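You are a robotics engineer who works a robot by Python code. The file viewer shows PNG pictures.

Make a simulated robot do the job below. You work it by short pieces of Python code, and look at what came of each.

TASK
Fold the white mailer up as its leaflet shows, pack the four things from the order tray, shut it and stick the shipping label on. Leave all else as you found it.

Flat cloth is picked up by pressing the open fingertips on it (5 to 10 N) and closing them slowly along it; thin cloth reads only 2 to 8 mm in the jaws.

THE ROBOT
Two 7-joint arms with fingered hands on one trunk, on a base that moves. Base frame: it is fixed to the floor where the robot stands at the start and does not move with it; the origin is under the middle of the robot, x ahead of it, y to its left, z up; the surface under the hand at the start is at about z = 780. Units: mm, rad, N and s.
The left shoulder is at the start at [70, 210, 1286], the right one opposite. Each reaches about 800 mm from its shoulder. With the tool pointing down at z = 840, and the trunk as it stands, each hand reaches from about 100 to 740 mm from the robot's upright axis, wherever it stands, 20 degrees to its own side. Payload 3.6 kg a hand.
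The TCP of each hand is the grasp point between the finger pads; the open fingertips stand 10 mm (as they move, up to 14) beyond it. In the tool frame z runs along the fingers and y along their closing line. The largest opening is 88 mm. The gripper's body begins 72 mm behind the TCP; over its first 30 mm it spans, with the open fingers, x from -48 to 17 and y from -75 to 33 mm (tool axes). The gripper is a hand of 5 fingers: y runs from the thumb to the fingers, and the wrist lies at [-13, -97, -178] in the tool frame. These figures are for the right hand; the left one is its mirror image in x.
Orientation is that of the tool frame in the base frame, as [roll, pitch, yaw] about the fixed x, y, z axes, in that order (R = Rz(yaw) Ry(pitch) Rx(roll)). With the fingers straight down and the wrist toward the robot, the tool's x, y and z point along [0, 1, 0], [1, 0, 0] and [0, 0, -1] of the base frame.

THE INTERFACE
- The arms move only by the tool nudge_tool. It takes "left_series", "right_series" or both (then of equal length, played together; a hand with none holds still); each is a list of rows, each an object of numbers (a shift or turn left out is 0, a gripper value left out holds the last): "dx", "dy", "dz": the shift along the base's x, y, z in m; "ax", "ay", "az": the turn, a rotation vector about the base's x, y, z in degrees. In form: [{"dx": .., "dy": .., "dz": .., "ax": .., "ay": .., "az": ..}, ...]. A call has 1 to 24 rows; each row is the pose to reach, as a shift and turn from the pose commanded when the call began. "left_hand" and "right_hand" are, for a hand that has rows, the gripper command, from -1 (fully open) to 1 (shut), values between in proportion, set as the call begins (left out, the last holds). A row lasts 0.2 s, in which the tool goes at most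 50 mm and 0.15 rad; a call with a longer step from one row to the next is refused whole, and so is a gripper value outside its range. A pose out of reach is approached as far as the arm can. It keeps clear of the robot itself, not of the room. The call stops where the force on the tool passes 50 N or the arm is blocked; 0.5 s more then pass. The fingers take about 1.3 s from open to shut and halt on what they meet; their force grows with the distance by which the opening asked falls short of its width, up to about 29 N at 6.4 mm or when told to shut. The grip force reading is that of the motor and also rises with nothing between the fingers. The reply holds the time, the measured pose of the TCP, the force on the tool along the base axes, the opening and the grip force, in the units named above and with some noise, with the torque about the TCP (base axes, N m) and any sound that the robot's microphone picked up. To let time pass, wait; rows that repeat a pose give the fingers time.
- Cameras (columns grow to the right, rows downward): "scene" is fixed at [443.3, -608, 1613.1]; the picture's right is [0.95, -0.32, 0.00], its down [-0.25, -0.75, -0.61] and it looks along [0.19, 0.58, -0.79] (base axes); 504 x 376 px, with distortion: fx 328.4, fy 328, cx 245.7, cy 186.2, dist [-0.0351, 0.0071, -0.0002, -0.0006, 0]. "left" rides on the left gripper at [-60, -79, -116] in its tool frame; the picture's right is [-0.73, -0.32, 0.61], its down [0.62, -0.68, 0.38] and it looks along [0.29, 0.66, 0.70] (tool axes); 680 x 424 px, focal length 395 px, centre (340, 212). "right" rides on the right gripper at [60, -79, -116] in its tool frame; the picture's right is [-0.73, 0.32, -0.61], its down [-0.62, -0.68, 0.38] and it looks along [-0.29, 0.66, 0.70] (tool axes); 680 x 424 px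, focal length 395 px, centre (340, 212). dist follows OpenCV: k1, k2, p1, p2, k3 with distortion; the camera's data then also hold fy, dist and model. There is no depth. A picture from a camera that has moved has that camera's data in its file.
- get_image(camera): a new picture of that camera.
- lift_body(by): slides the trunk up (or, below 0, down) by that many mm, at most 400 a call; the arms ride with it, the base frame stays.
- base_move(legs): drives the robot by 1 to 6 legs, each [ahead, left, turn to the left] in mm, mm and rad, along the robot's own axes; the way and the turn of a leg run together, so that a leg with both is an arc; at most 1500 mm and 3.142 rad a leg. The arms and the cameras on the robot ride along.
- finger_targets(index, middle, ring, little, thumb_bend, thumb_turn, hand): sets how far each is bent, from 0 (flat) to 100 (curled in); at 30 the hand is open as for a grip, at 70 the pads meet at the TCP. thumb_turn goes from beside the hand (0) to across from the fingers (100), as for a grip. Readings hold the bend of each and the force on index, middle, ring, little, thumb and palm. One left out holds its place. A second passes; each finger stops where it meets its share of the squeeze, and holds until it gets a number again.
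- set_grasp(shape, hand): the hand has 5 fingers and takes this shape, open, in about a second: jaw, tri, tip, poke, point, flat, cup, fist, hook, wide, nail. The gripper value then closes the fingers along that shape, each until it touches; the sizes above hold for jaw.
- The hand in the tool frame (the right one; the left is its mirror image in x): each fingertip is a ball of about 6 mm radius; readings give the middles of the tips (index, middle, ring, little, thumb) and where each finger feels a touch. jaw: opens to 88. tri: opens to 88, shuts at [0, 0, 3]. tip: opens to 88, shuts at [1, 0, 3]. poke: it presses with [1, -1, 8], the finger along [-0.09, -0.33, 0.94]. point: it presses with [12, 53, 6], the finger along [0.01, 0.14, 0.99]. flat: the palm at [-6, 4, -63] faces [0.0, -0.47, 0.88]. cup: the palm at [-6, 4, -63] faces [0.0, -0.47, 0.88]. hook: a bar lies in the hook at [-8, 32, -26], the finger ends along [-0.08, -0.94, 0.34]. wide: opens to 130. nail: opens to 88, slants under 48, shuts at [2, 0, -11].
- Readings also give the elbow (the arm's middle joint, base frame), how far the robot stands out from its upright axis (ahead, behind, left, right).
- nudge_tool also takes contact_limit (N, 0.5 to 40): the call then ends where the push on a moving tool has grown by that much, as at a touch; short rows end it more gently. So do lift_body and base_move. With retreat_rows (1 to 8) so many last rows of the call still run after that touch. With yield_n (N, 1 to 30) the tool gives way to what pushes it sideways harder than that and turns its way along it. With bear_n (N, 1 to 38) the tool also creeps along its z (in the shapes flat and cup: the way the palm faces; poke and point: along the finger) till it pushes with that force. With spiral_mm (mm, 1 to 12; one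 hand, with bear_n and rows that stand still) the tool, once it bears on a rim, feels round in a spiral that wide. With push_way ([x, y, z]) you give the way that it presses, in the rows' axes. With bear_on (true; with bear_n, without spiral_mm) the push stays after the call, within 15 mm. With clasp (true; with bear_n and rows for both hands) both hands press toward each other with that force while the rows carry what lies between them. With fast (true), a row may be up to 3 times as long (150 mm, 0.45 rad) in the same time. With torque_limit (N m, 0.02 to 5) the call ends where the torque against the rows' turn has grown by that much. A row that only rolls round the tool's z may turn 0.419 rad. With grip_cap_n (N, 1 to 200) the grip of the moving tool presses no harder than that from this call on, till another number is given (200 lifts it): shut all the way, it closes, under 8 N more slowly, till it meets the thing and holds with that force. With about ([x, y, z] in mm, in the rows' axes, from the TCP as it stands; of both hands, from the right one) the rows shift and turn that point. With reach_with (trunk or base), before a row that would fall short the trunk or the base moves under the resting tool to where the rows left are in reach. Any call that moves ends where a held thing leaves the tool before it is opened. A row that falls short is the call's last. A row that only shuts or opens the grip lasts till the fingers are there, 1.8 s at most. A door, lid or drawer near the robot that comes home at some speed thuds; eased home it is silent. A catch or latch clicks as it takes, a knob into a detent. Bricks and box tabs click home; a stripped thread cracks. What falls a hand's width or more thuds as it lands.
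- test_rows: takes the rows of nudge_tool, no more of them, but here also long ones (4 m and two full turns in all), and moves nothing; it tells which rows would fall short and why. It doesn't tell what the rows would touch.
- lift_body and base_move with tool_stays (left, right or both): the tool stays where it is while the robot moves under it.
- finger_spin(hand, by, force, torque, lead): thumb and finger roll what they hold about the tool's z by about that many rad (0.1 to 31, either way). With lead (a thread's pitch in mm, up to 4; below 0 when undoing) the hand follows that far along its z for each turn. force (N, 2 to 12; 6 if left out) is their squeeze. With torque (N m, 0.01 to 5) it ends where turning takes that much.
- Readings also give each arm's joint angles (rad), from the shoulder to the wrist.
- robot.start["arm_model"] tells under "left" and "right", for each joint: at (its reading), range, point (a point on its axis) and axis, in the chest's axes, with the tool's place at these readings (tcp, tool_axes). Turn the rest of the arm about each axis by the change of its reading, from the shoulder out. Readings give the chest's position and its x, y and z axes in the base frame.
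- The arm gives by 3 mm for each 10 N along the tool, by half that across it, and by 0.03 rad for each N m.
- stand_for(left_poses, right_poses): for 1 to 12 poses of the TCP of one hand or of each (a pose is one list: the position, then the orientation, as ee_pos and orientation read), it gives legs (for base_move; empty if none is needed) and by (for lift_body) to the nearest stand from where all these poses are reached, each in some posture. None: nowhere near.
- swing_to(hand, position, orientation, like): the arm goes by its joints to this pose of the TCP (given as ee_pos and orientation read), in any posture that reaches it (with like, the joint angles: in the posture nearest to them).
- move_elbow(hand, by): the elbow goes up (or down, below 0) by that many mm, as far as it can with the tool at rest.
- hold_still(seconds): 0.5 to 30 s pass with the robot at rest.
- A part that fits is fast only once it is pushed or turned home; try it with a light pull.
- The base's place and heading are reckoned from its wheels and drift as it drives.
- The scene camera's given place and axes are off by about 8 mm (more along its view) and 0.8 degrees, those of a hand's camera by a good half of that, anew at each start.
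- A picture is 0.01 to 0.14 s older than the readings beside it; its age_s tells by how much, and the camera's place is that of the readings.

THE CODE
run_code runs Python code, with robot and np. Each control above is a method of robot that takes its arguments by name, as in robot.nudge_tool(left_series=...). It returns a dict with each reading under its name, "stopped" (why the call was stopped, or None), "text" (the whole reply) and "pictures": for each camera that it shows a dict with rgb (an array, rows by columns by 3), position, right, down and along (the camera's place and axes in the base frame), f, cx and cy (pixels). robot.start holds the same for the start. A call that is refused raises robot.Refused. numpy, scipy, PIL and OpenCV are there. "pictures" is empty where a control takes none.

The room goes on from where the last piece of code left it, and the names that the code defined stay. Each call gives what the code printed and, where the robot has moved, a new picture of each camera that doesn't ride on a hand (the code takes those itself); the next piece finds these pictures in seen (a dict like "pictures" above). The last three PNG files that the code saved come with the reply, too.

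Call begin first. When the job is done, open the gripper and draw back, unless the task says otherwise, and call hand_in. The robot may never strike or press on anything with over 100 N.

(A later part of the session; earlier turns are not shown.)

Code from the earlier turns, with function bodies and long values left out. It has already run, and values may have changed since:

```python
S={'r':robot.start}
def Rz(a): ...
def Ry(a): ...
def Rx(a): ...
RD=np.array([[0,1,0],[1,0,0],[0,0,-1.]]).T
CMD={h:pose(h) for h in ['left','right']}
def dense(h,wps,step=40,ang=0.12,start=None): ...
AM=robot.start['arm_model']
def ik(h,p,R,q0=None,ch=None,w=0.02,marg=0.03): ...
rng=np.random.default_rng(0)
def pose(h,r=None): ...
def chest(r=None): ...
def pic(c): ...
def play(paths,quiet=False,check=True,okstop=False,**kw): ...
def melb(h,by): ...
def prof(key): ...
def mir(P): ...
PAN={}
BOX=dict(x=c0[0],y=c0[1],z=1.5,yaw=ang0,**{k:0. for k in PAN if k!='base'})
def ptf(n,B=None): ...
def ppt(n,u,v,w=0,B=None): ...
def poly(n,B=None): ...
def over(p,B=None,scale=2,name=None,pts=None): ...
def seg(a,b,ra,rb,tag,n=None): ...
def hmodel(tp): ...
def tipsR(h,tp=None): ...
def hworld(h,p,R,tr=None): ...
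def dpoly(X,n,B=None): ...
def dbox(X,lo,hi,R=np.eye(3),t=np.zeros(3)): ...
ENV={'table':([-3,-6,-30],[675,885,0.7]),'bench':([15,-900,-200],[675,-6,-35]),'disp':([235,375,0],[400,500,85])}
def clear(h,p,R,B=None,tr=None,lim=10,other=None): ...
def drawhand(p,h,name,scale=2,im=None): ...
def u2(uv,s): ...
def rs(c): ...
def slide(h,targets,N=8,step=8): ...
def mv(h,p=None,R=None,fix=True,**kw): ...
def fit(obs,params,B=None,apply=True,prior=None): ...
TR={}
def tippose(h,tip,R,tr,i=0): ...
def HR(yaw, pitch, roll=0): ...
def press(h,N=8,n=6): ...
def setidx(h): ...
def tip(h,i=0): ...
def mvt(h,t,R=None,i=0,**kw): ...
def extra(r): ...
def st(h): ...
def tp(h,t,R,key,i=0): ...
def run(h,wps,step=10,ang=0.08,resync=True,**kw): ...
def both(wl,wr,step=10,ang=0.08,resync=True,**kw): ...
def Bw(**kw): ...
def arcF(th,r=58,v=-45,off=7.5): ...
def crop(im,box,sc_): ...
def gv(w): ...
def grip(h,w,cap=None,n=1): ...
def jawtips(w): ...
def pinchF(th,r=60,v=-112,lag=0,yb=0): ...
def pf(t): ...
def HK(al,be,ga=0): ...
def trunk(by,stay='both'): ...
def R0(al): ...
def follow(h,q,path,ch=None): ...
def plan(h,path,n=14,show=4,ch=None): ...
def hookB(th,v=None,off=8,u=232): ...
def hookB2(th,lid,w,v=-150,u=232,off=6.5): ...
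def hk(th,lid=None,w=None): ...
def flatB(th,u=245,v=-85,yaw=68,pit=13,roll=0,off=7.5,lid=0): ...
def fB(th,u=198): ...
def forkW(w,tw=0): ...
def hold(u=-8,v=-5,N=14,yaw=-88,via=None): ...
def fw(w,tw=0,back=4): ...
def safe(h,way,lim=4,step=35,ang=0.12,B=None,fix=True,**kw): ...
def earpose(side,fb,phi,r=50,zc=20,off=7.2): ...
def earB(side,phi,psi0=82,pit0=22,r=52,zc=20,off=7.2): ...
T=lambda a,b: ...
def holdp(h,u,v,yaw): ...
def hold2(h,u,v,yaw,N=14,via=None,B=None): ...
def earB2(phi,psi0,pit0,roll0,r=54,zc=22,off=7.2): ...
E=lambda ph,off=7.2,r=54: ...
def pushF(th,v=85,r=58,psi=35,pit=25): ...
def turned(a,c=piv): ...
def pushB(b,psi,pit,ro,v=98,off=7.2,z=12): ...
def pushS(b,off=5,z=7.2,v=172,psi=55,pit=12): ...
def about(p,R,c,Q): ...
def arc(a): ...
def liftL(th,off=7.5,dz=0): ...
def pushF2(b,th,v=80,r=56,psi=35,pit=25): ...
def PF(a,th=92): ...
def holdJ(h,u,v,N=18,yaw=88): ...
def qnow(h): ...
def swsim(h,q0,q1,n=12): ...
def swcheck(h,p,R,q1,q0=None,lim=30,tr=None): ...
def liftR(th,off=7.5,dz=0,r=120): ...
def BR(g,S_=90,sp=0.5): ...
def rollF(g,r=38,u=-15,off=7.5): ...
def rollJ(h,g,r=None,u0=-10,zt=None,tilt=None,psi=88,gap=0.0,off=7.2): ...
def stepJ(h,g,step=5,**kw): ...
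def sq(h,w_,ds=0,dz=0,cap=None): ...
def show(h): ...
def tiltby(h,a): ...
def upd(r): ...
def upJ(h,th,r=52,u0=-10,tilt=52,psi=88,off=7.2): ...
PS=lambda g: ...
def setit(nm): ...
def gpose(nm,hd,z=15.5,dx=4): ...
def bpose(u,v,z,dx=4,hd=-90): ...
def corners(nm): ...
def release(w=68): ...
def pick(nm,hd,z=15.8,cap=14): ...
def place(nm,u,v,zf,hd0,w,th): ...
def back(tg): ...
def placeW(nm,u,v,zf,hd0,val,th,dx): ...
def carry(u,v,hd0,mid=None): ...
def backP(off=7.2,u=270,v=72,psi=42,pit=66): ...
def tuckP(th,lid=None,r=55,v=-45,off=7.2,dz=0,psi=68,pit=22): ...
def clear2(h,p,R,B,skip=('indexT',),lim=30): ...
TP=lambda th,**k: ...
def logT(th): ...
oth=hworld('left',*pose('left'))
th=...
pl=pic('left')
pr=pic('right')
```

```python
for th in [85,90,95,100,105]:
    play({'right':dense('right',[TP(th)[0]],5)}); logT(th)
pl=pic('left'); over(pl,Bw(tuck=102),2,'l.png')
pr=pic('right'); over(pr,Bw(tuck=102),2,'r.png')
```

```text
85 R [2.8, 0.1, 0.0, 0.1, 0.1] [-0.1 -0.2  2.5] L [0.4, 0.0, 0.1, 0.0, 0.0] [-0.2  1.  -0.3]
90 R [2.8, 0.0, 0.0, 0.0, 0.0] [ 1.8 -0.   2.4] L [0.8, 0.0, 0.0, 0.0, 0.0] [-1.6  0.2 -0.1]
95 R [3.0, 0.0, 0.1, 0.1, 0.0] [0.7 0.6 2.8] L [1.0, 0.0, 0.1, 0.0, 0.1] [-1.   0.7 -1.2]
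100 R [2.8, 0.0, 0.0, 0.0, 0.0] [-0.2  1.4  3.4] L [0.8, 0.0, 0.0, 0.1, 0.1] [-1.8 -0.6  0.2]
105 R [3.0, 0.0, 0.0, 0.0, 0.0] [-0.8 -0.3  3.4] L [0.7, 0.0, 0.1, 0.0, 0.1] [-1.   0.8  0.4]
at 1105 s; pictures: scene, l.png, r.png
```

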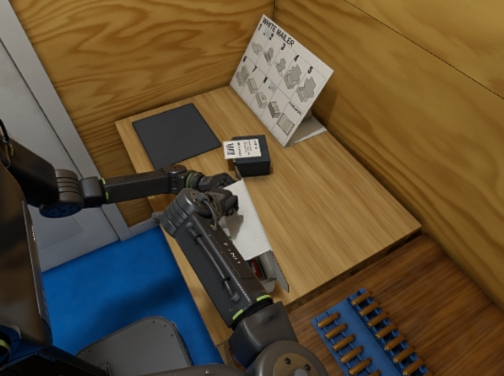

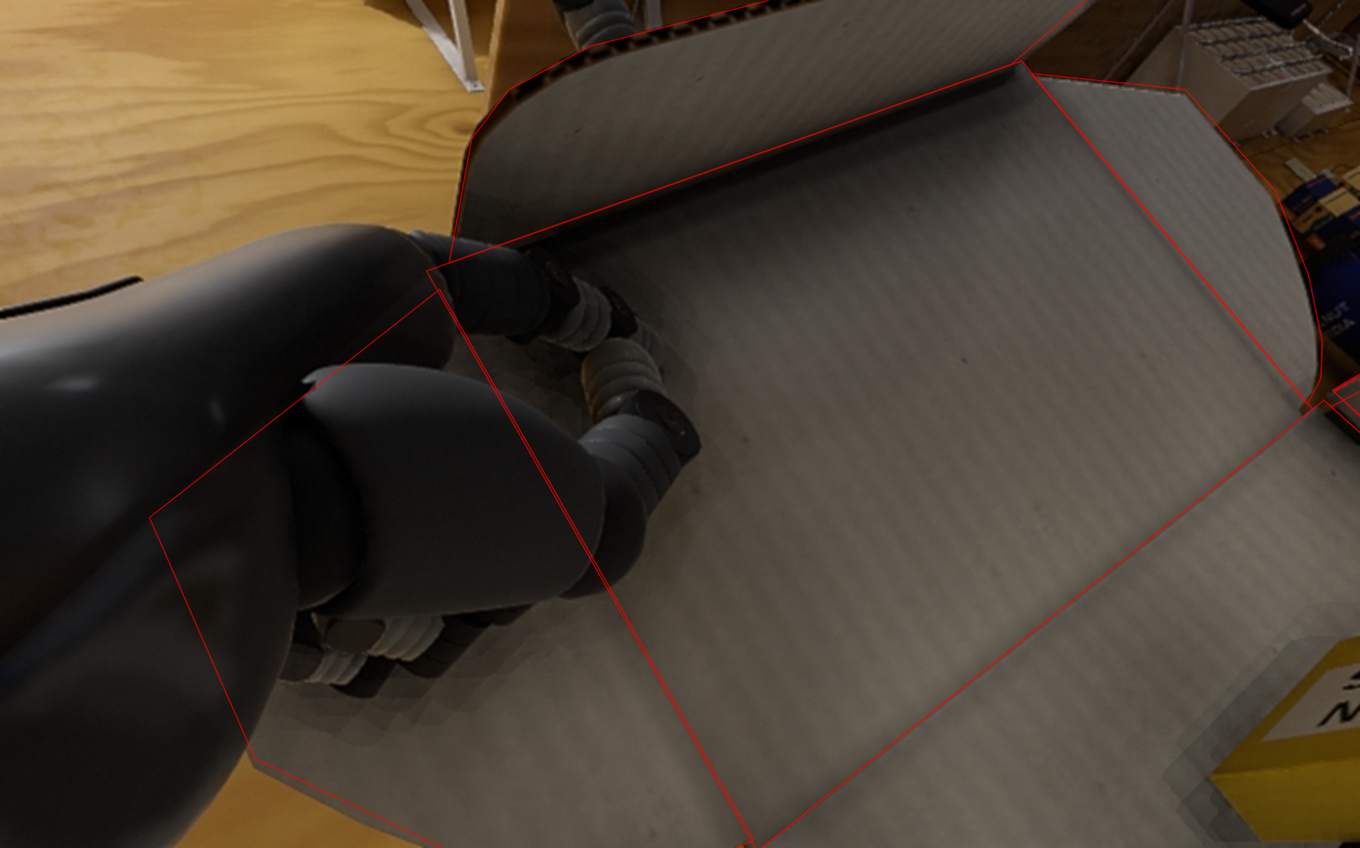

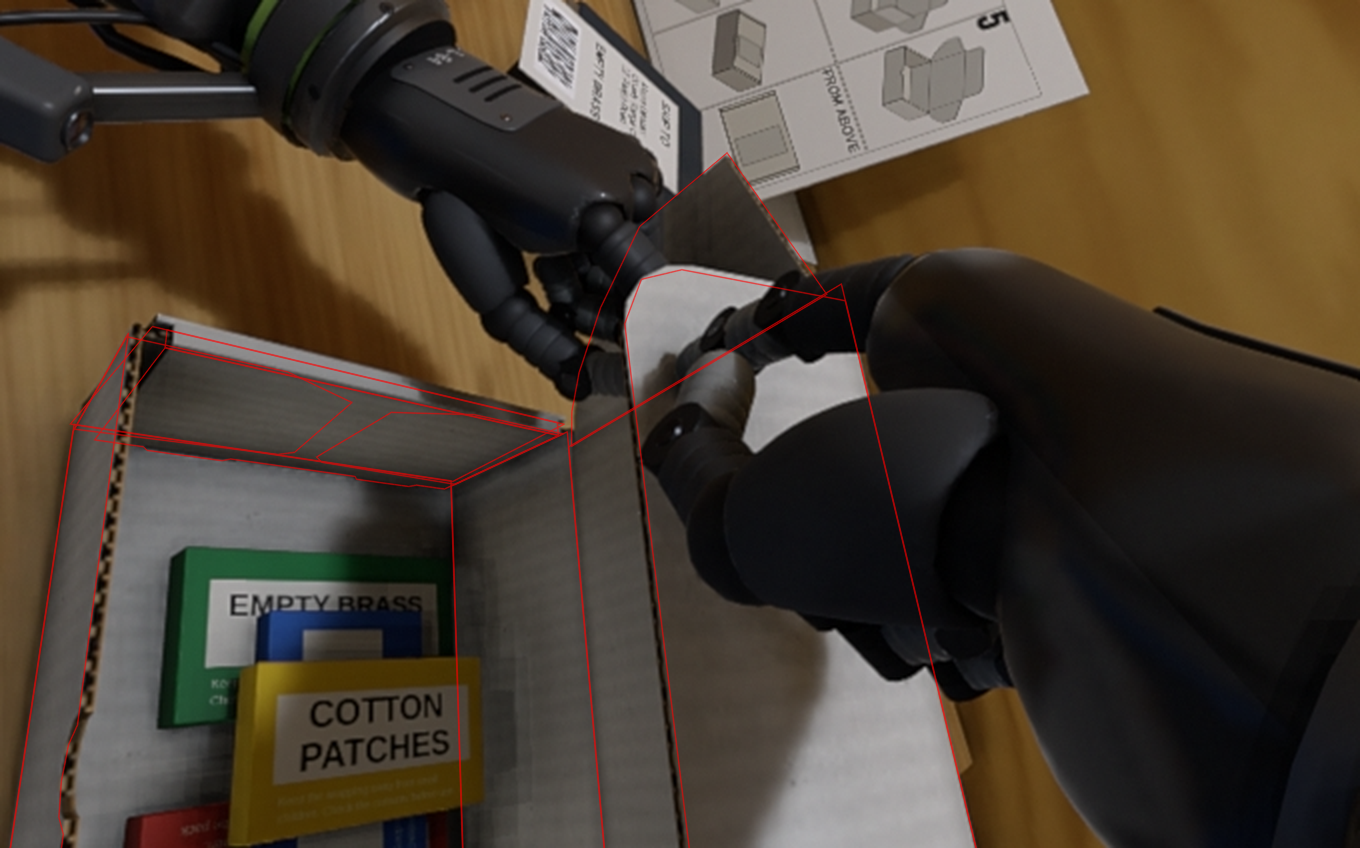

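```python
for th in [98,90,82,75,68,60]:
    play({'right':dense('right',[TP(th)[0]],6)}); logT(th)
p,R=TP(60)[0]
mv('right',p+[0,0,35],R)
pl=pic('left'); over(pl,Bw(tuck=68),2,'l.png')
pr=pic('right'); over(pr,Bw(tuck=68),2,'r.png')
```

```text
98 R [1.6, 0.1, 0.0, 0.1, 0.0] [0.1 0.4 2.1] L [0.1, 0.1, 0.0, 0.0, 0.0] [-0.8  0.6 -0.2]
90 R [1.0, 0.0, 0.0, 0.0, 0.0] [0.6 0.2 1.3] L [0.1, 0.1, 0.0, 0.0, 0.0] [-0.6 -0.4  0.1]
82 R [1.1, 0.0, 0.1, 0.0, 0.0] [ 0.1 -0.   0.6] L [0.1, 0.0, 0.0, 0.0, 0.0] [-1.  -0.6  0. ]
75 R [0.5, 0.0, 0.1, 0.1, 0.0] [0.3 0.4 0.8] L [0.0, 0.1, 0.1, 0.1, 0.0] [ 0.3  0.1 -0.3]
68 R [0.3, 0.0, 0.1, 0.0, 0.0] [ 0.4 -1.2 -0.1] L [0.0, 0.0, 0.1, 0.0, 0.0] [-0.8  0.7  0.1]
60 R [0.2, 0.1, 0.0, 0.1, 0.0] [0.  0.1 0. ] L [0.0, 0.1, 0.0, 0.0, 0.1] [-0.3 -0.6 -0.1]
right: pos [125.2 184.4 283. ] err [-0.4  1.4 -1.8] 0.2deg F [0.4 0.9 0. ] w 0.0 ff [0.1, 0.0, 0.0, 0.0, 0.0, 0.0] elb [  39. -180.  454.]
at 1112 s; pictures: scene, l.png, r.png
```

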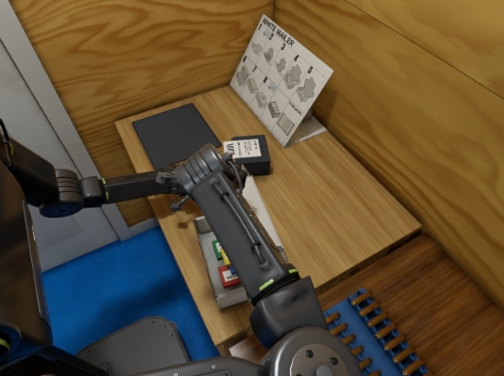

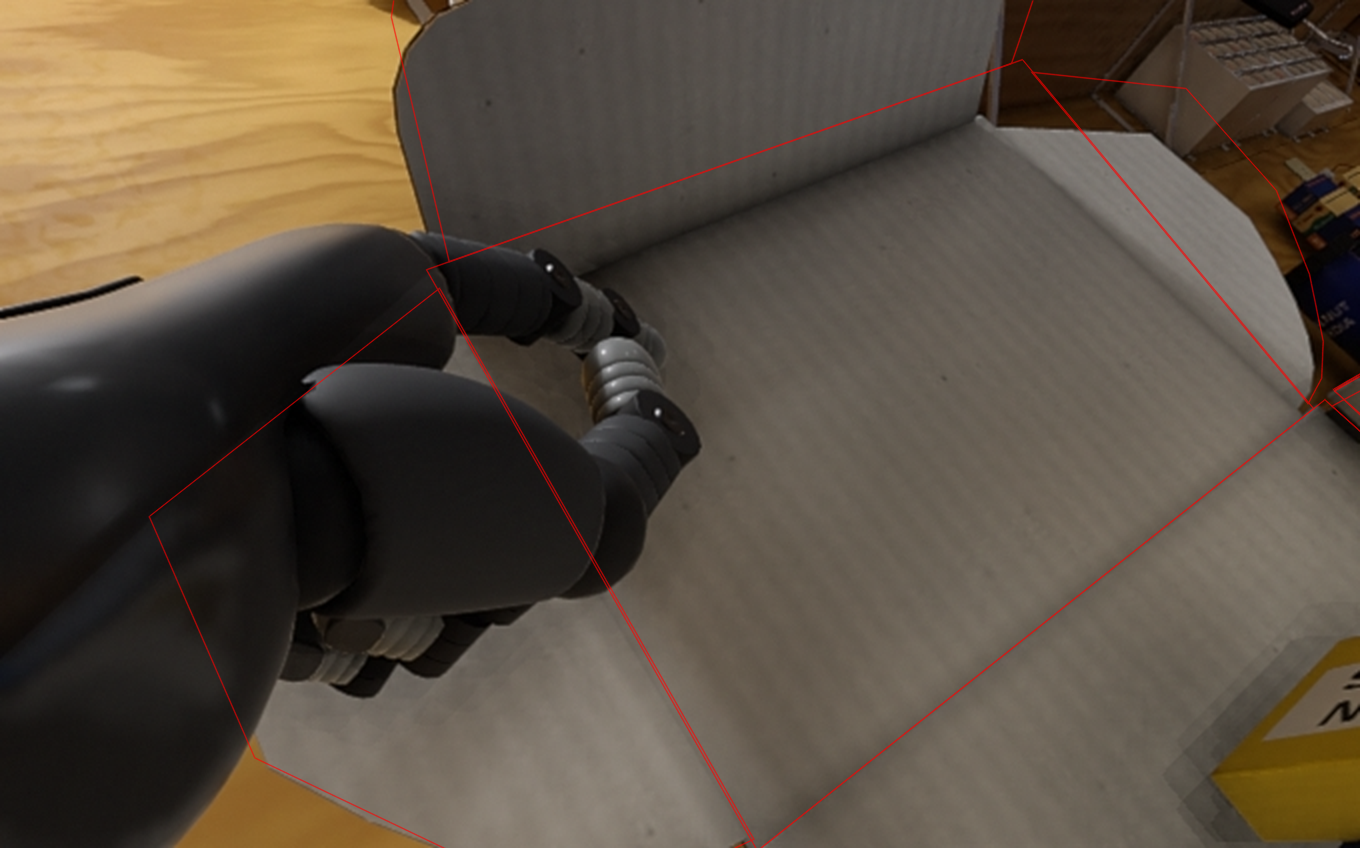

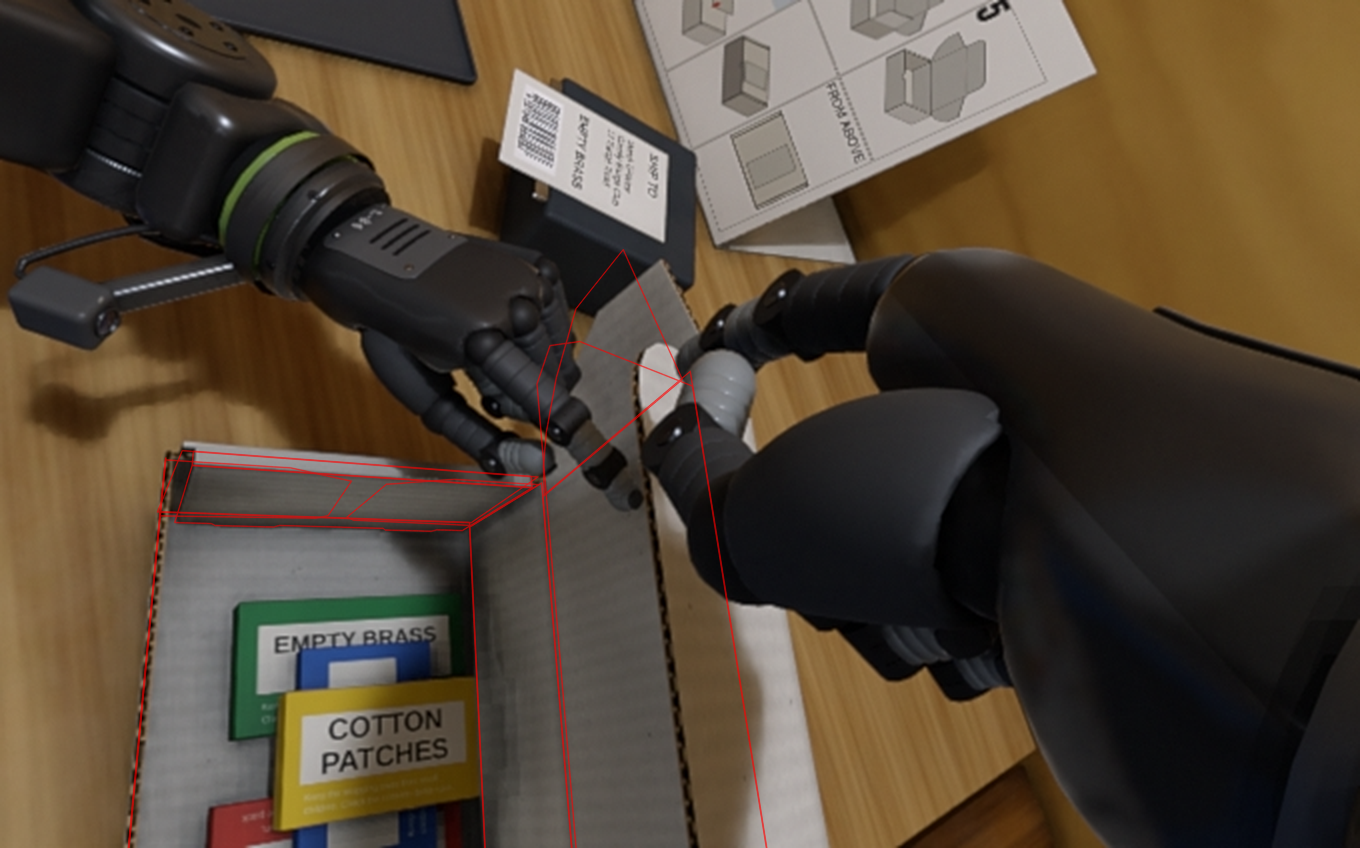

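```python
print({n:PAN[n][3] for n in ['tuck','wL','wR','F']})
BOX['tuck']=70; BOX['lid']=0
fit([(pl,2,[('lid',289.5,-103.5,(982,116)),('wR',259.5,-171,(1148,133)),('wR',211.5,-171,(1245,214)),('wR',152,-103,(1303,410))]),(pr,2,[('wL',259.5,171,(663,261)),('wL',211.5,171,(598,311))])],['lid','wL','wR'])
for t in (66,72):
    over(pl,Bw(tuck=t),2,f'l{t}.png')
over(pr,Bw(tuck=69),2,'r.png')
```

```text
{'tuck': [(289.5, -98), (343, -98), (355, -93), (361, -80), (361, 80), (355, 93), (343, 98), (289.5, 98)], 'wL': [(152, 103), (155, 117), (163, 131), (182, 151), (211.5, 171), (259.5, 171), (284, 103)], 'wR': [(152, -103), (155, -117), (163, -131), (182, -151), (211.5, -171), (259.5, -171), (284, -103)], 'F': [(-71.5, -110), (-71.5, 110), (-149, 110), (-149, 11), (-141, 7.5), (-138, 0), (-141, -7.5), (-149, -11), (-149, -110)]}
{'lid': -0.7, 'wL': 1.2, 'wR': -5.6} res [0.9 0.4 2.3 3.6 0.9 0.7]
at 1112 s; pictures: l66.png, l72.png, r.png
```

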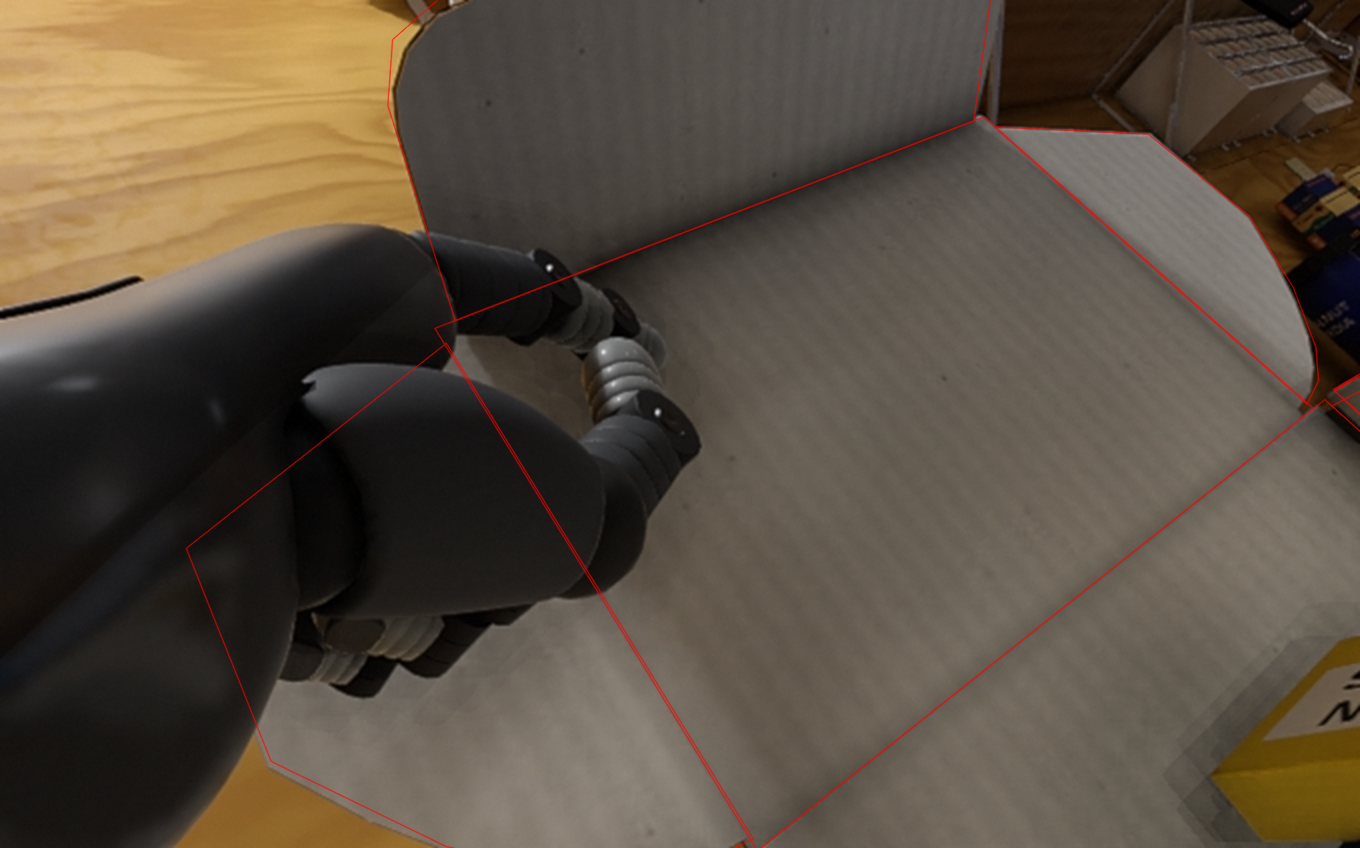

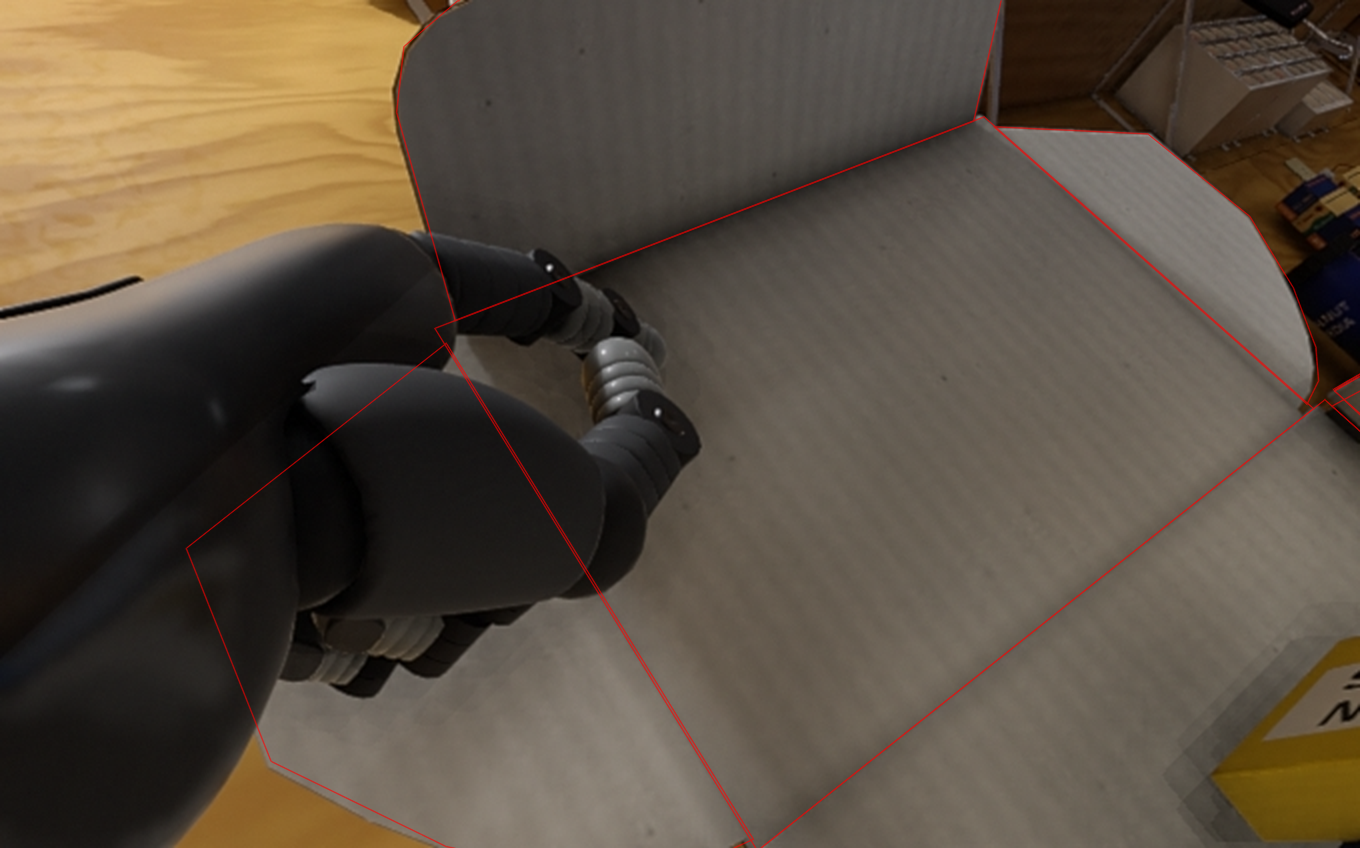

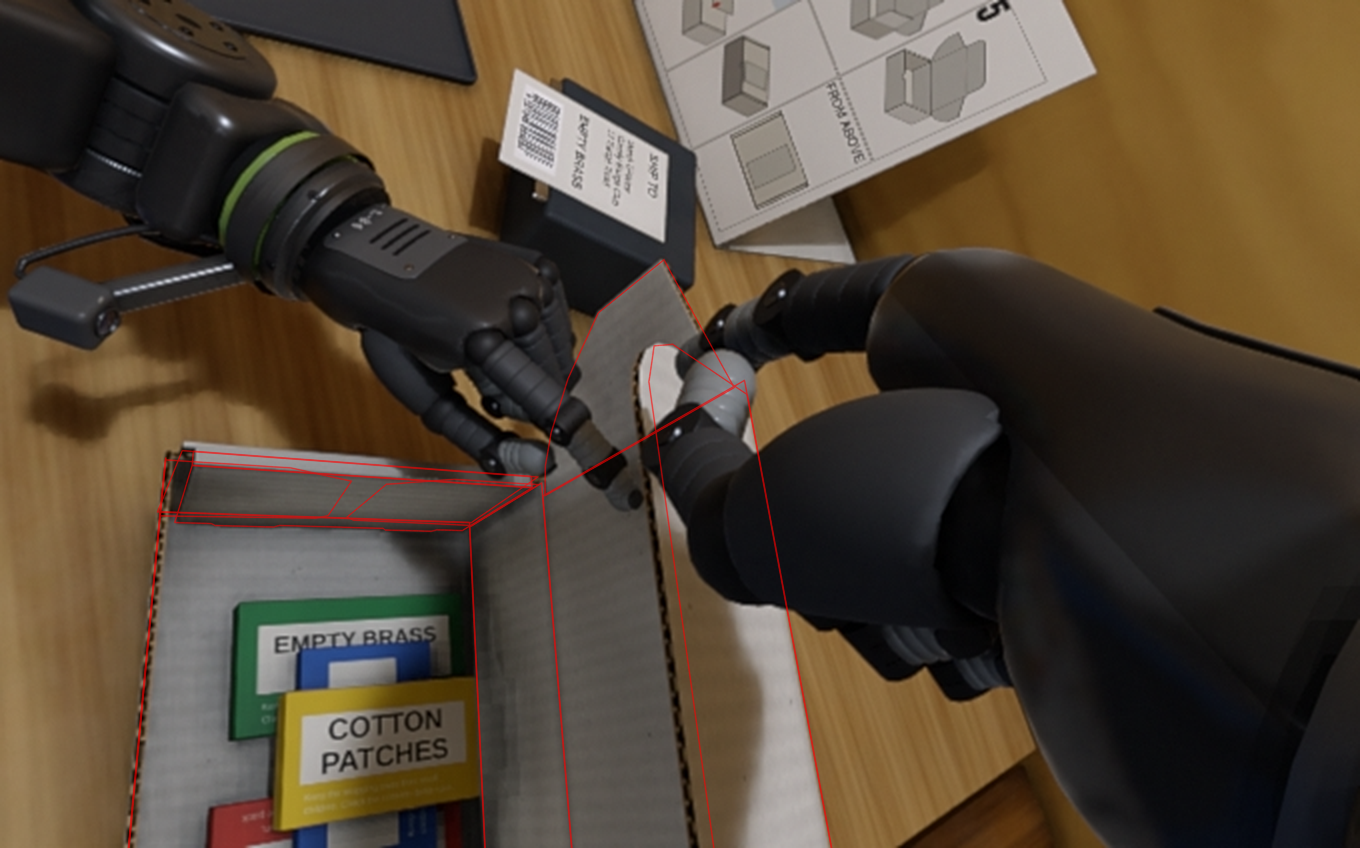

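```python
BOX['tuck']=72.5
print({k:(np.round(v[0]).tolist() if hasattr(v[0],'__len__') else v[0], *[np.round(x,1).tolist() for x in v[1:]]) for k,v in ENV.items()})
print(TR.keys(), TR['point'], tipsR('left'), tipsR('right'))
```

```text
{'table': ([-5, -5, -28], [675.0, 885.0, 1.2]), 'bench': ([20, -900, -200], [675, -19, -26]), 'disp': ([0, 0, 0], [106, 117, 76], [[0.9, 0.4, 0.0], [-0.4, 0.9, -0.0], [-0.0, 0.0, 1.0]], [280.9, 418.2, 0.0]), 'block': ([46, -290, -22], [170, -132, 8]), 'rack': ([255, -400, -26], [410, -79, 18]), 'rack2': ([228, -400, -26], [410, -62, -18]), 'label': ([-36, 18, 70], [0, 98, 78], [[0.9, 0.4, 0.0], [-0.4, 0.9, -0.0], [-0.0, 0.0, 1.0]], [280.9, 418.2, 0.0]), 'tray': ([57, 572, 0], [301, 838, 4]), 'wall': ([-900, 880, -700], [700, 1000, 1000]), 'leaflet': ([490, 500, 0], [680, 880, 230]), 'rimF': ([55, 572, 0], [63, 838, 10]), 'rimB': ([296, 572, 0], [304, 838, 10]), 'rimR': ([55, 568, 0], [304, 577, 10]), 'rimL': ([55, 830, 0], [304, 840, 10]), 'red': ([-50.0, -28.0, 3.0], [49.6, 28.0, 18.7], [[1.0, 0.1, 0.0], [-0.1, 1.0, -0.0], [-0.0, 0.0, 1.0]], [119.7, 124.9, 0.0]), 'grn': ([-50.0, -28.0, 3.0], [49.9, 27.7, 18.2], [[1.0, 0.1, 0.0], [-0.1, 1.0, -0.0], [-0.0, 0.0, 1.0]], [130.3, 203.2, 0.0]), 'blu': ([-45.0, -28.0, 18.0], [44.7, 27.7, 29.5], [[0.1, -1.0, 0.0], [1.0, 0.1, 0.0], [0.0, 0.0, 1.0]], [126.0, 160.4, 0.0]), 'yel': ([-39.0, -24.0, 33.0], [39.4, 24.4, 50.0], [[1.0, 0.1, 0.0], [-0.1, 1.0, -0.0], [-0.0, 0.0, 1.0]], [127.3, 162.2, 0.0])}
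dict_keys(['idx0', 'flat', 'wide', 'jaw', 'shut', 'point', 'poke', 'cup']) [[ 11.8  53.    0.4]
 [ -7.5  -5.6 -48.2]
 [-20.1  -7.9 -51.3]
 [-30.7  -8.8 -55.8]
 [ 15.   26.1 -21.8]] [[ 12.4  52.    0.3]
 [ -8.5  -6.  -47.7]
 [-20.9  -8.2 -52.5]
 [-30.9  -7.9 -57.2]
 [ 14.7  25.5 -23.3]] [[ 11.7  52.2   0.8]
 [ -8.1  -5.9 -48.2]
 [-21.3  -7.8 -52.6]
 [-30.6  -8.4 -55.6]
 [ 15.2  26.4 -22.7]]
at 1112 s; pictures: none, as the robot has not moved
```

```python
for k in ['red','grn','blu','yel']: ENV.pop(k)
def setpacks():
    Rb=Rz(BOX['yaw']); c=np.array([BOX['x'],BOX['y'],0.])
    ENV['packs']=([-45,-68,3],[60,70,20],Rb,c); ENV['packs2']=([-32,-47,3],[52,47,54],Rb,c)
setpacks()
def wingP(h,a,psi,tilt,roll,u=197,r=45,off=7.2,lid=None):
    g=1 if h=='left' else -1; n='wL' if g>0 else 'wR'
    b=Bw(**{n:a,'lid':BOX['lid'] if lid is None else lid})
    t=ppt(n,u,g*(103+r),-off,b)
    R=Rz(BOX['yaw'])@Ry(roll)@Rz(-g*psi)@Ry(-tilt)@RD
    return tp(h,t,R,'point'),b
import itertools
for a,lid in [(0,0),(30,10),(60,8),(90,3),(115,0)]:
    out=[]
    for psi,tilt,roll in itertools.product([50,65,80,95,110],[15,25,35,45],[-10,0,10,20,30]):
        (p,R),b=wingP('left',a,psi,tilt,roll,lid=lid)
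        c=clear2('left',p,R,b)
        out.append((c[0],psi,tilt,roll,c[1:]))
    out.sort(reverse=True)
    print(a,[o for o in out if o[0]>5][:40:3])
```

```text
0 [(6.1, 110, 25, 30, ('wL', 'index2'))]
30 [(9.3, 110, 25, 30, ('wL', 'index2')), (8.5, 110, 25, 20, ('wL', 'index2')), (8.1, 110, 35, 10, ('wL', 'index2')), (7.8, 110, 15, 20, ('wL', 'index2')), (7.4, 95, 25, 20, ('wL', 'index2')), (7.1, 80, 25, 30, ('wL', 'index2')), (6.9, 95, 15, 20, ('wL', 'index2')), (6.6, 110, 15, 10, ('wL', 'index2')), (6.3, 95, 25, 10, ('wL', 'index2')), (6.0, 80, 25, 20, ('wL', 'index2')), (5.8, 80, 15, 20, ('wL', 'index2')), (5.7, 80, 45, 20, ('wL', 'index2')), (5.3, 95, 45, -10, ('wL', 'index2')), (5.1, 65, 35, 30, ('wL', 'index2'))]
60 [(9.5, 110, 35, 20, ('wL', 'index2')), (9.0, 110, 45, -10, ('wL', 'index2')), (9.0, 95, 35, 20, ('wL', 'index2')), (8.7, 95, 25, 30, ('wL', 'index2')), (8.5, 110, 25, 20, ('wL', 'index2')), (8.3, 95, 45, -10, ('wL', 'index2')), (8.0, 80, 35, 20, ('wL', 'index2')), (7.9, 110, 15, 30, ('wL', 'index2')), (7.6, 95, 15, 30, ('wL', 'index2')), (7.4, 80, 35, 10, ('wL', 'index2')), (7.3, 110, 15, 20, ('wL', 'index2')), (7.2, 65, 35, 30, ('wL', 'index2')), (7.0, 95, 15, 20, ('wL', 'index2')), (6.8, 80, 35, 0, ('wL', 'index2'))]
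90 [(9.2, 95, 45, 0, ('wL', 'index2')), (9.2, 80, 45, 20, ('wL', 'index2')), (9.2, 80, 45, -10, ('wL', 'index2')), (8.6, 110, 45, -10, ('wL', 'index2')), (8.5, 65, 45, 10, ('wL', 'index2')), (8.2, 95, 35, 30, ('wL', 'index2')), (8.2, 95, 35, 0, ('wL', 'index2')), (8.2, 80, 35, 20, ('wL', 'index2')), (8.2, 80, 35, -10, ('wL', 'index2')), (7.6, 110, 35, 0, ('wL', 'index2')), (7.6, 65, 35, 20, ('wL', 'index2')), (7.6, 65, 35, -10, ('wL', 'index2')), (7.3, 50, 45, 10, ('wL', 'index2')), (6.9, 95, 25, 30, ('wL', 'index2'))]
115 [(9.7, 65, 45, -10, ('wL', 'index2')), (9.4, 65, 45, 0, ('wL', 'index2')), (9.0, 65, 45, 10, ('wL', 'index2')), (8.6, 80, 45, 10, ('wL', 'index2')), (8.5, 65, 45, 20, ('wL', 'index2')), (8.3, 50, 45, 20, ('wL', 'index2')), (8.1, 50, 35, 0, ('wL', 'index2')), (7.8, 80, 45, 30, ('wL', 'index2')), (7.6, 95, 45, 10, ('wL', 'index2')), (7.6, 50, 35, 10, ('wL', 'index2')), (7.4, 80, 25, -10, ('wL', 'index2')), (7.1, 65, 25, 0, ('wL', 'index2')), (6.9, 110, 45, -10, ('wL', 'index2')), (6.8, 65, 35, 30, ('wL', 'index2'))]
at 1112 s; pictures: none, as the robot has not moved
```

```python
LIDA=lambda a: np.interp(a,[0,15,30,60,90,115],[0,8,10,7,3,0])
def wpath(h,psi0,psi1,tilt,roll0,roll1,As=range(0,121,10),**k):
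    return [wingP(h,a,np.interp(a,[0,115],[psi0,psi1]),tilt,np.interp(a,[0,115],[roll0,roll1]),lid=LIDA(a),**k) for a in As]
for prm in [(95,60,35,15,0),(85,55,35,20,0),(100,65,30,15,0),(90,60,40,10,0),(80,50,35,25,5)]:
    W=wpath('left',*prm)
    print(prm,[clear2('left',*w,b)[0] for w,b in W],clear2('left',*W[0][0],W[0][1]))
    o=plan('left',[w for w,b in W],n=10,show=2)
print('now',qnow('left').round(1),qnow('right').round(1))
def holdW(h,u=-45,g=1,yaw=0,pit=0,z=82):
    R=Rz(BOX['yaw']+yaw)@Ry(-pit)@RD; p=ppt('base',u,g*110.5); p[2]=z
    return p-R@np.array([-2*(1 if h=='right' else -1),0,9.]),R
for yaw in (0,20):
  for pit in (0,-10):
    hp=holdW('right',yaw=yaw,pit=pit)
    print(yaw,pit,hp[0].round(),clear('right',*hp,tr=TR['shut'],lim=12),[clear('right',*hp,B=b,tr=TR['shut'],lim=12,other=hworld('left',*w,TR['point'])) for w,b in wpath('left',95,60,35,15,0,As=[60,90,115])][1:])
    plan('right',[(hp[0]+[0,0,100],hp[1]),hp],n=6,show=2)
```

```text
(95, 60, 35, 15, 0) [2.4, 3.8, 4.9, 5.7, 6.2, 6.6, 6.9, 7.2, 7.4, 7.7, 8.0, 8.2, 8.4] (2.4, 'wL', 'index2')
(85, 55, 35, 20, 0) [1.6, 3.1, 4.2, 5.0, 5.5, 5.9, 6.3, 6.6, 7.0, 7.4, 7.7, 8.1, 8.4] (1.6, 'wL', 'index2')
(100, 65, 30, 15, 0) [3.2, 4.5, 5.5, 6.2, 6.5, 6.7, 6.9, 7.1, 7.2, 7.3, 7.5, 7.7, 7.7] (3.2, 'wL', 'index2')
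(90, 60, 40, 10, 0) [1.0, 2.6, 3.9, 4.9, 5.6, 6.3, 6.8, 7.3, 7.8, 8.2, 8.5, 8.8, 8.9] (1.0, 'wL', 'index2')
(80, 50, 35, 25, 5) [1.5, 3.0, 4.1, 4.9, 5.3, 5.7, 6.1, 6.4, 6.7, 7.0, 7.4, 7.7, 8.0] (1.5, 'wL', 'index2')
now [ 0.1  0.3 -0.1  1.2  2.3 -1.  -2.1] [ 1.4  0.4 -1.5  2.   0.9 -1.2  0.9]
0 0 [109. 283.  91.] {'eFL': ('thumbT', 3.5), 'SL': ('thumbT', -0.8), 'PL': ('thumbT', -0.8), 'IL': ('middleT', 0.4)} [{'eFL': ('thumbT', 3.5), 'SL': ('thumbT', -0.8), 'PL': ('thumbT', -0.8), 'IL': ('middleT', 0.4)}, {'eFL': ('thumbT', 3.5), 'SL': ('thumbT', -0.8), 'PL': ('thumbT', -0.8), 'IL': ('middleT', 0.4), 'other': ('index1/thumb2', 11.7)}]
0.03 [1.6, -0.3, -2.1, 1.5, -2.1, 1.4, -1.0] [1.3, -0.4, -2.2, 1.3, -2.3, 1.3, -1.0] [ 37.  33. 510.]
0.03 [1.6, -0.3, -2.1, 1.5, -2.1, 1.4, -1.0] [1.3, -0.4, -2.2, 1.3, -2.3, 1.3, -1.0] [ 37.  33. 510.]
0 -10 [110. 282.  91.] {'eFL': ('middleT', 4.3), 'SL': ('thumbT', 0.3), 'PL': ('middleT', -0.6), 'IL': ('middleT', -0.6)} [{'eFL': ('middleT', 4.3), 'wL': ('palm', 0.8), 'SL': ('thumbT', 0.3), 'PL': ('middleT', -0.6), 'IL': ('middleT', -0.6), 'other': ('palm/index2', 20.3)}, {'eFL': ('middleT', 4.3), 'SL': ('thumbT', 0.3), 'PL': ('middleT', -0.6), 'IL': ('middleT', -0.6), 'other': ('index1/thumb2', 5.5)}]
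0.11 [1.5, -0.2, -1.9, 1.4, 1.1, -1.4, 2.0] [1.3, -0.3, -2.1, 1.2, 1.0, -1.2, 2.0] [ 45.   8. 485.]
0.11 [1.5, -0.2, -1.9, 1.4, 1.1, -1.4, 2.0] [1.3, -0.3, -2.1, 1.2, 1.0, -1.2, 2.0] [ 45.   8. 485.]
20 0 [108. 283.  91.] {'eFL': ('thumbT', 3.2), 'SL': ('thumbT', -0.3), 'PL': ('thumbT', -0.8), 'IL': ('middleT', -0.4)} [{'eFL': ('thumbT', 3.2), 'SL': ('thumbT', -0.3), 'PL': ('thumbT', -0.8), 'IL': ('middleT', -0.4), 'other': ('middle1/thumbT', 25.4)}, {'eFL': ('thumbT', 3.2), 'SL': ('thumbT', -0.3), 'PL': ('thumbT', -0.8), 'IL': ('middleT', -0.4), 'other': ('middle1/thumb2', 9.4)}]
0.19 [1.4, -0.1, -1.9, 1.6, 0.7, -1.4, 1.8] [1.2, -0.2, -2.0, 1.4, 0.6, -1.2, 1.8] [ 49. -23. 456.]
0.19 [1.4, -0.1, -1.9, 1.6, 0.7, -1.4, 1.8] [1.2, -0.2, -2.0, 1.4, 0.6, -1.2, 1.8] [ 49. -23. 456.]
20 -10 [110. 283.  91.] {'eFL': ('middleT', 2.9), 'SL': ('thumbT', 0.6), 'PL': ('middleT', -1.6), 'IL': ('middleT', -1.6)} [{'eFL': ('middleT', 2.9), 'wL': ('palm', -0.3), 'SL': ('thumbT', 0.6), 'PL': ('middleT', -1.6), 'IL': ('middleT', -1.6), 'other': ('palm/index2', 16.2)}, {'eFL': ('middleT', 2.9), 'SL': ('thumbT', 0.6), 'PL': ('middleT', -1.6), 'IL': ('middleT', -1.6), 'other': ('middle1/thumb2', 2.1)}]
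0.21 [1.3, -0.1, -1.8, 1.5, 0.9, -1.4, 1.6] [1.2, -0.2, -1.9, 1.3, 0.7, -1.2, 1.6] [ 46. -27. 440.]
0.21 [1.3, -0.1, -1.8, 1.5, 0.9, -1.4, 1.6] [1.2, -0.2, -1.9, 1.3, 0.7, -1.2, 1.6] [ 46. -27. 440.]
at 1112 s; pictures: none, as the robot has not moved
```

```python
print(chest())
```

```text
(array([-312. ,  125.6,  513.8]), array([[ 1.,  0.,  0.],
       [-0.,  1.,  0.],
       [-0., -0.,  1.]]))
at 1112 s; pictures: none, as the robot has not moved
```

```python
def chz(dz,dx=0,dy=0): c,C=chest(); return (c+[dx,dy,dz],C)
for dz in (-100,-180,-250):
    print('dz',dz)
    for prm in [(95,60,35,15,0),(100,65,25,10,0)]:
        W=wpath('left',*prm,As=range(0,121,20)); print(prm); o=plan('left',[w for w,b in W],n=8,show=2,ch=chz(dz))
    for yaw,pit in [(20,0),(35,10),(50,10)]:
        hp=holdW('right',yaw=yaw,pit=pit); print('hold',yaw,pit); plan('right',[(hp[0]+[0,0,100],hp[1]),hp],n=6,show=1,ch=chz(dz))
```

```text
dz -100
(95, 60, 35, 15, 0)
(100, 65, 25, 10, 0)
hold 20 0
0.13 [1.7, -0.1, -1.8, 1.7, -2.1, 1.4, -1.3] [1.5, -0.2, -2.0, 1.6, -2.3, 1.3, -1.2] [ 52. -23. 452.]
hold 35 10
0.16 [1.6, -0.0, -1.8, 1.9, 0.7, -1.3, 1.7] [1.4, -0.0, -2.0, 1.8, 0.5, -1.3, 1.8] [ 60. -58. 420.]
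hold 50 10
0.35 [1.5, 0.1, -1.7, 1.9, 0.7, -1.2, 1.4] [1.3, 0.1, -1.9, 1.8, 0.4, -1.1, 1.4] [ 60. -94. 394.]
dz -180
(95, 60, 35, 15, 0)
(100, 65, 25, 10, 0)
hold 20 0
0.11 [1.9, -0.1, -1.7, 1.7, 1.2, -1.4, 1.7] [1.8, -0.2, -1.9, 1.7, 1.0, -1.3, 1.9] [ 39. -30. 433.]
hold 35 10
0.16 [2.3, -0.1, -2.1, 1.9, -2.0, 0.9, -1.2] [2.0, -0.2, -2.2, 1.9, -2.3, 1.0, -1.0] [-12. -18. 522.]
hold 50 10
0.25 [1.6, 0.1, -1.6, 2.0, 0.9, -1.2, 1.3] [1.4, 0.1, -1.7, 1.9, 0.6, -1.2, 1.4] [ 60. -98. 352.]
dz -250
(95, 60, 35, 15, 0)
(100, 65, 25, 10, 0)
hold 20 0
0.12 [2.1, -0.1, -1.7, 1.7, 1.4, -1.4, 1.6] [1.9, -0.1, -1.8, 1.7, 1.2, -1.3, 1.8] [ 19. -35. 411.]
hold 35 10
0.08 [1.9, 0.0, -1.6, 1.9, 1.1, -1.4, 1.5] [1.7, 0.0, -1.8, 1.9, 0.8, -1.3, 1.7] [ 43. -70. 367.]
hold 50 10
0.12 [1.7, 0.1, -1.4, 1.9, 1.0, -1.4, 1.1] [1.5, 0.1, -1.5, 2.0, 0.7, -1.3, 1.2] [ 59. -93. 295.]
at 1112 s; pictures: none, as the robot has not moved
```

```python
print(np.round(AM['left']['range'],2).tolist())
def bestik(h,p,R,ch=None,n=6):
    rg=np.array(AM[h]['range']); best=None
    for k in range(n):
        q0=np.array([rng.uniform(0,1.4),rng.uniform(0.3,1.4),rng.uniform(-2,0),1.5,rng.uniform(-2.,2.),rng.uniform(-1.2,1.0),rng.uniform(-2.5,2.5)])
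        q,e,a,P=ik(h,p,R,q0,ch,w=0.002); m=np.min(np.minimum(q-rg[:,0],rg[:,1]-q))
        s=(e+a*2 if e+a*2>2 else -m)
        if best is None or s<best[0]: best=(s,q,P)
    return best
for a in (0,60,115):
    (p,R),b=wpath('left',95,60,35,15,0,As=[a])[0]
    s,q,P=bestik('left',p,R,chz(-150)); print(a,round(s,2),q.round(1),P[[0,3,5]].round().tolist(), (p+R@[13,-97,-178]).round())
```

```text
[[-1.15, 2.97], [-0.4, 2.57], [-2.57, 2.57], [0.03, 2.51], [-2.86, 2.86], [-1.41, 1.41], [-3.0, 3.0]]
0 53.16 [ 1.5  0.7 -2.1  0.9 -0.   1.4  1.3] [[-243.0, 268.0, 364.0], [15.0, 501.0, 327.0], [278.0, 489.0, 200.0]] [341. 501. 174.]
60 -0.26 [ 1.3  1.  -1.7  1.2 -0.3  1.2  1.4] [[-243.0, 268.0, 364.0], [-50.0, 568.0, 300.0], [214.0, 511.0, 187.0]] [215. 511. 188.]
115 -0.78 [ 1.   1.1 -1.3  1.7 -0.4  0.6  1.5] [[-243.0, 268.0, 364.0], [-112.0, 602.0, 281.0], [130.0, 467.0, 189.0]] [131. 467. 189.]
at 1112 s; pictures: none, as the robot has not moved
```

```python
def FR(h,psi,pitch,roll):
    # finger (tool z) heads psi deg toward the hand's opposite side, pitch below horizon; roll>0 turns the palm toward the robot
    g=1 if h=='left' else -1
    return Rz(BOX['yaw']-g*psi)@Ry(pitch)@Rx(-g*roll)@Ry(-90)@RD
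def wingP(h,a,psi,pitch,roll,u=197,r=45,off=7.2,lid=None,key='point',i=0):
    g=1 if h=='left' else -1; n='wL' if g>0 else 'wR'
    b=Bw(**{n:a,'lid':BOX['lid'] if lid is None else lid})
    return tp(h,ppt(n,u,g*(103+r),-off,b),FR(h,psi,pitch,roll),key,i),b
print(FR('left',90,0,0).round(1),FR('left',90,0,60).round(1))
ch=chz(-120)
out=[]
for psi,pitch,roll in itertools.product([90,105,120],[10,30,50],[0,20,40,60,80]):
    (p,R),b=wingP('left',0,psi,pitch,roll,r=48)
    c=clear2('left',p,R,b)
    if c[0]>-3:
        s,q,P=bestik('left',p,R,ch,n=3); out.append((round(s,2),c,psi,pitch,roll,q.round(1).tolist()))
out.sort(key=lambda x:x[0])
for o in out[:16]: print(o)
```

```text
[[ 1.  -0.  -0.2]
 [-0.2 -0.  -1. ]
 [ 0.   1.  -0. ]] [[ 0.5  0.9 -0.2]
 [-0.1 -0.2 -1. ]
 [-0.9  0.5 -0. ]]
(np.float64(-0.57), (-1.7, 'wL', 'index2'), 105, 50, 80, [0.9, 1.0, -1.2, 1.5, 2.2, -0.8, -0.4])
(np.float64(-0.32), (-0.5, 'wL', 'index2'), 105, 30, 80, [0.7, 0.9, -0.9, 1.2, -0.7, 1.1, 2.6])
(np.float64(-0.29), (-2.9, 'wL', 'index2'), 90, 10, 80, [0.2, 0.5, -0.1, 1.3, 2.1, -1.1, -0.3])
(np.float64(-0.24), (-2.4, 'wL', 'index2'), 90, 10, 60, [0.7, 0.8, -1.2, 1.0, 0.1, 1.2, 1.9])
(np.float64(-0.19), (-0.6, 'wL', 'index2'), 105, 50, 60, [0.8, 0.8, -0.8, 1.2, 2.2, -1.2, -0.9])
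(np.float64(-0.17), (-0.1, 'wL', 'index2'), 105, 10, 80, [0.8, 0.8, -1.2, 1.0, -0.2, 1.2, 2.4])
(np.float64(-0.06), (-2.1, 'wL', 'index2'), 90, 30, 40, [0.7, 0.7, -0.8, 0.8, 2.7, -1.4, -1.3])
(np.float64(-0.03), (0.0, 'wL', 'index2'), 105, 30, 60, [0.8, 0.7, -1.0, 0.8, 2.6, -1.4, -1.0])
(np.float64(-0.03), (2.0, 'wL', 'index2'), 120, 30, 80, [1.3, 0.7, -2.0, 0.8, -0.0, 1.4, 2.2])
(np.float64(-0.03), (0.8, 'wL', 'index2'), 120, 50, 80, [0.8, 0.8, -0.7, 1.2, 1.9, -1.4, -0.6])
(np.float64(2.23), (-1.6, 'wL', 'index2'), 90, 50, 20, [1.2, 0.7, -1.8, 0.7, -0.0, 1.4, 1.3])
(np.float64(4.34), (0.2, 'wL', 'index2'), 105, 50, 40, [1.3, 0.7, -2.0, 0.7, -0.0, 1.4, 1.5])
(np.float64(4.65), (1.5, 'wL', 'index2'), 120, 50, 60, [1.4, 0.7, -2.1, 0.8, -0.0, 1.4, 1.7])
(np.float64(36.98), (-0.1, 'wL', 'index2'), 90, 50, 0, [1.3, 0.7, -1.9, 0.8, -0.0, 1.4, 1.0])
(np.float64(39.49), (2.6, 'wL', 'index2'), 120, 30, 60, [1.4, 0.7, -2.2, 0.8, -2.8, -1.4, -1.4])
(np.float64(42.19), (1.2, 'wL', 'index2'), 105, 50, 20, [1.4, 0.7, -2.0, 0.8, -0.0, 1.4, 1.3])
at 1112 s; pictures: none, as the robot has not moved
```

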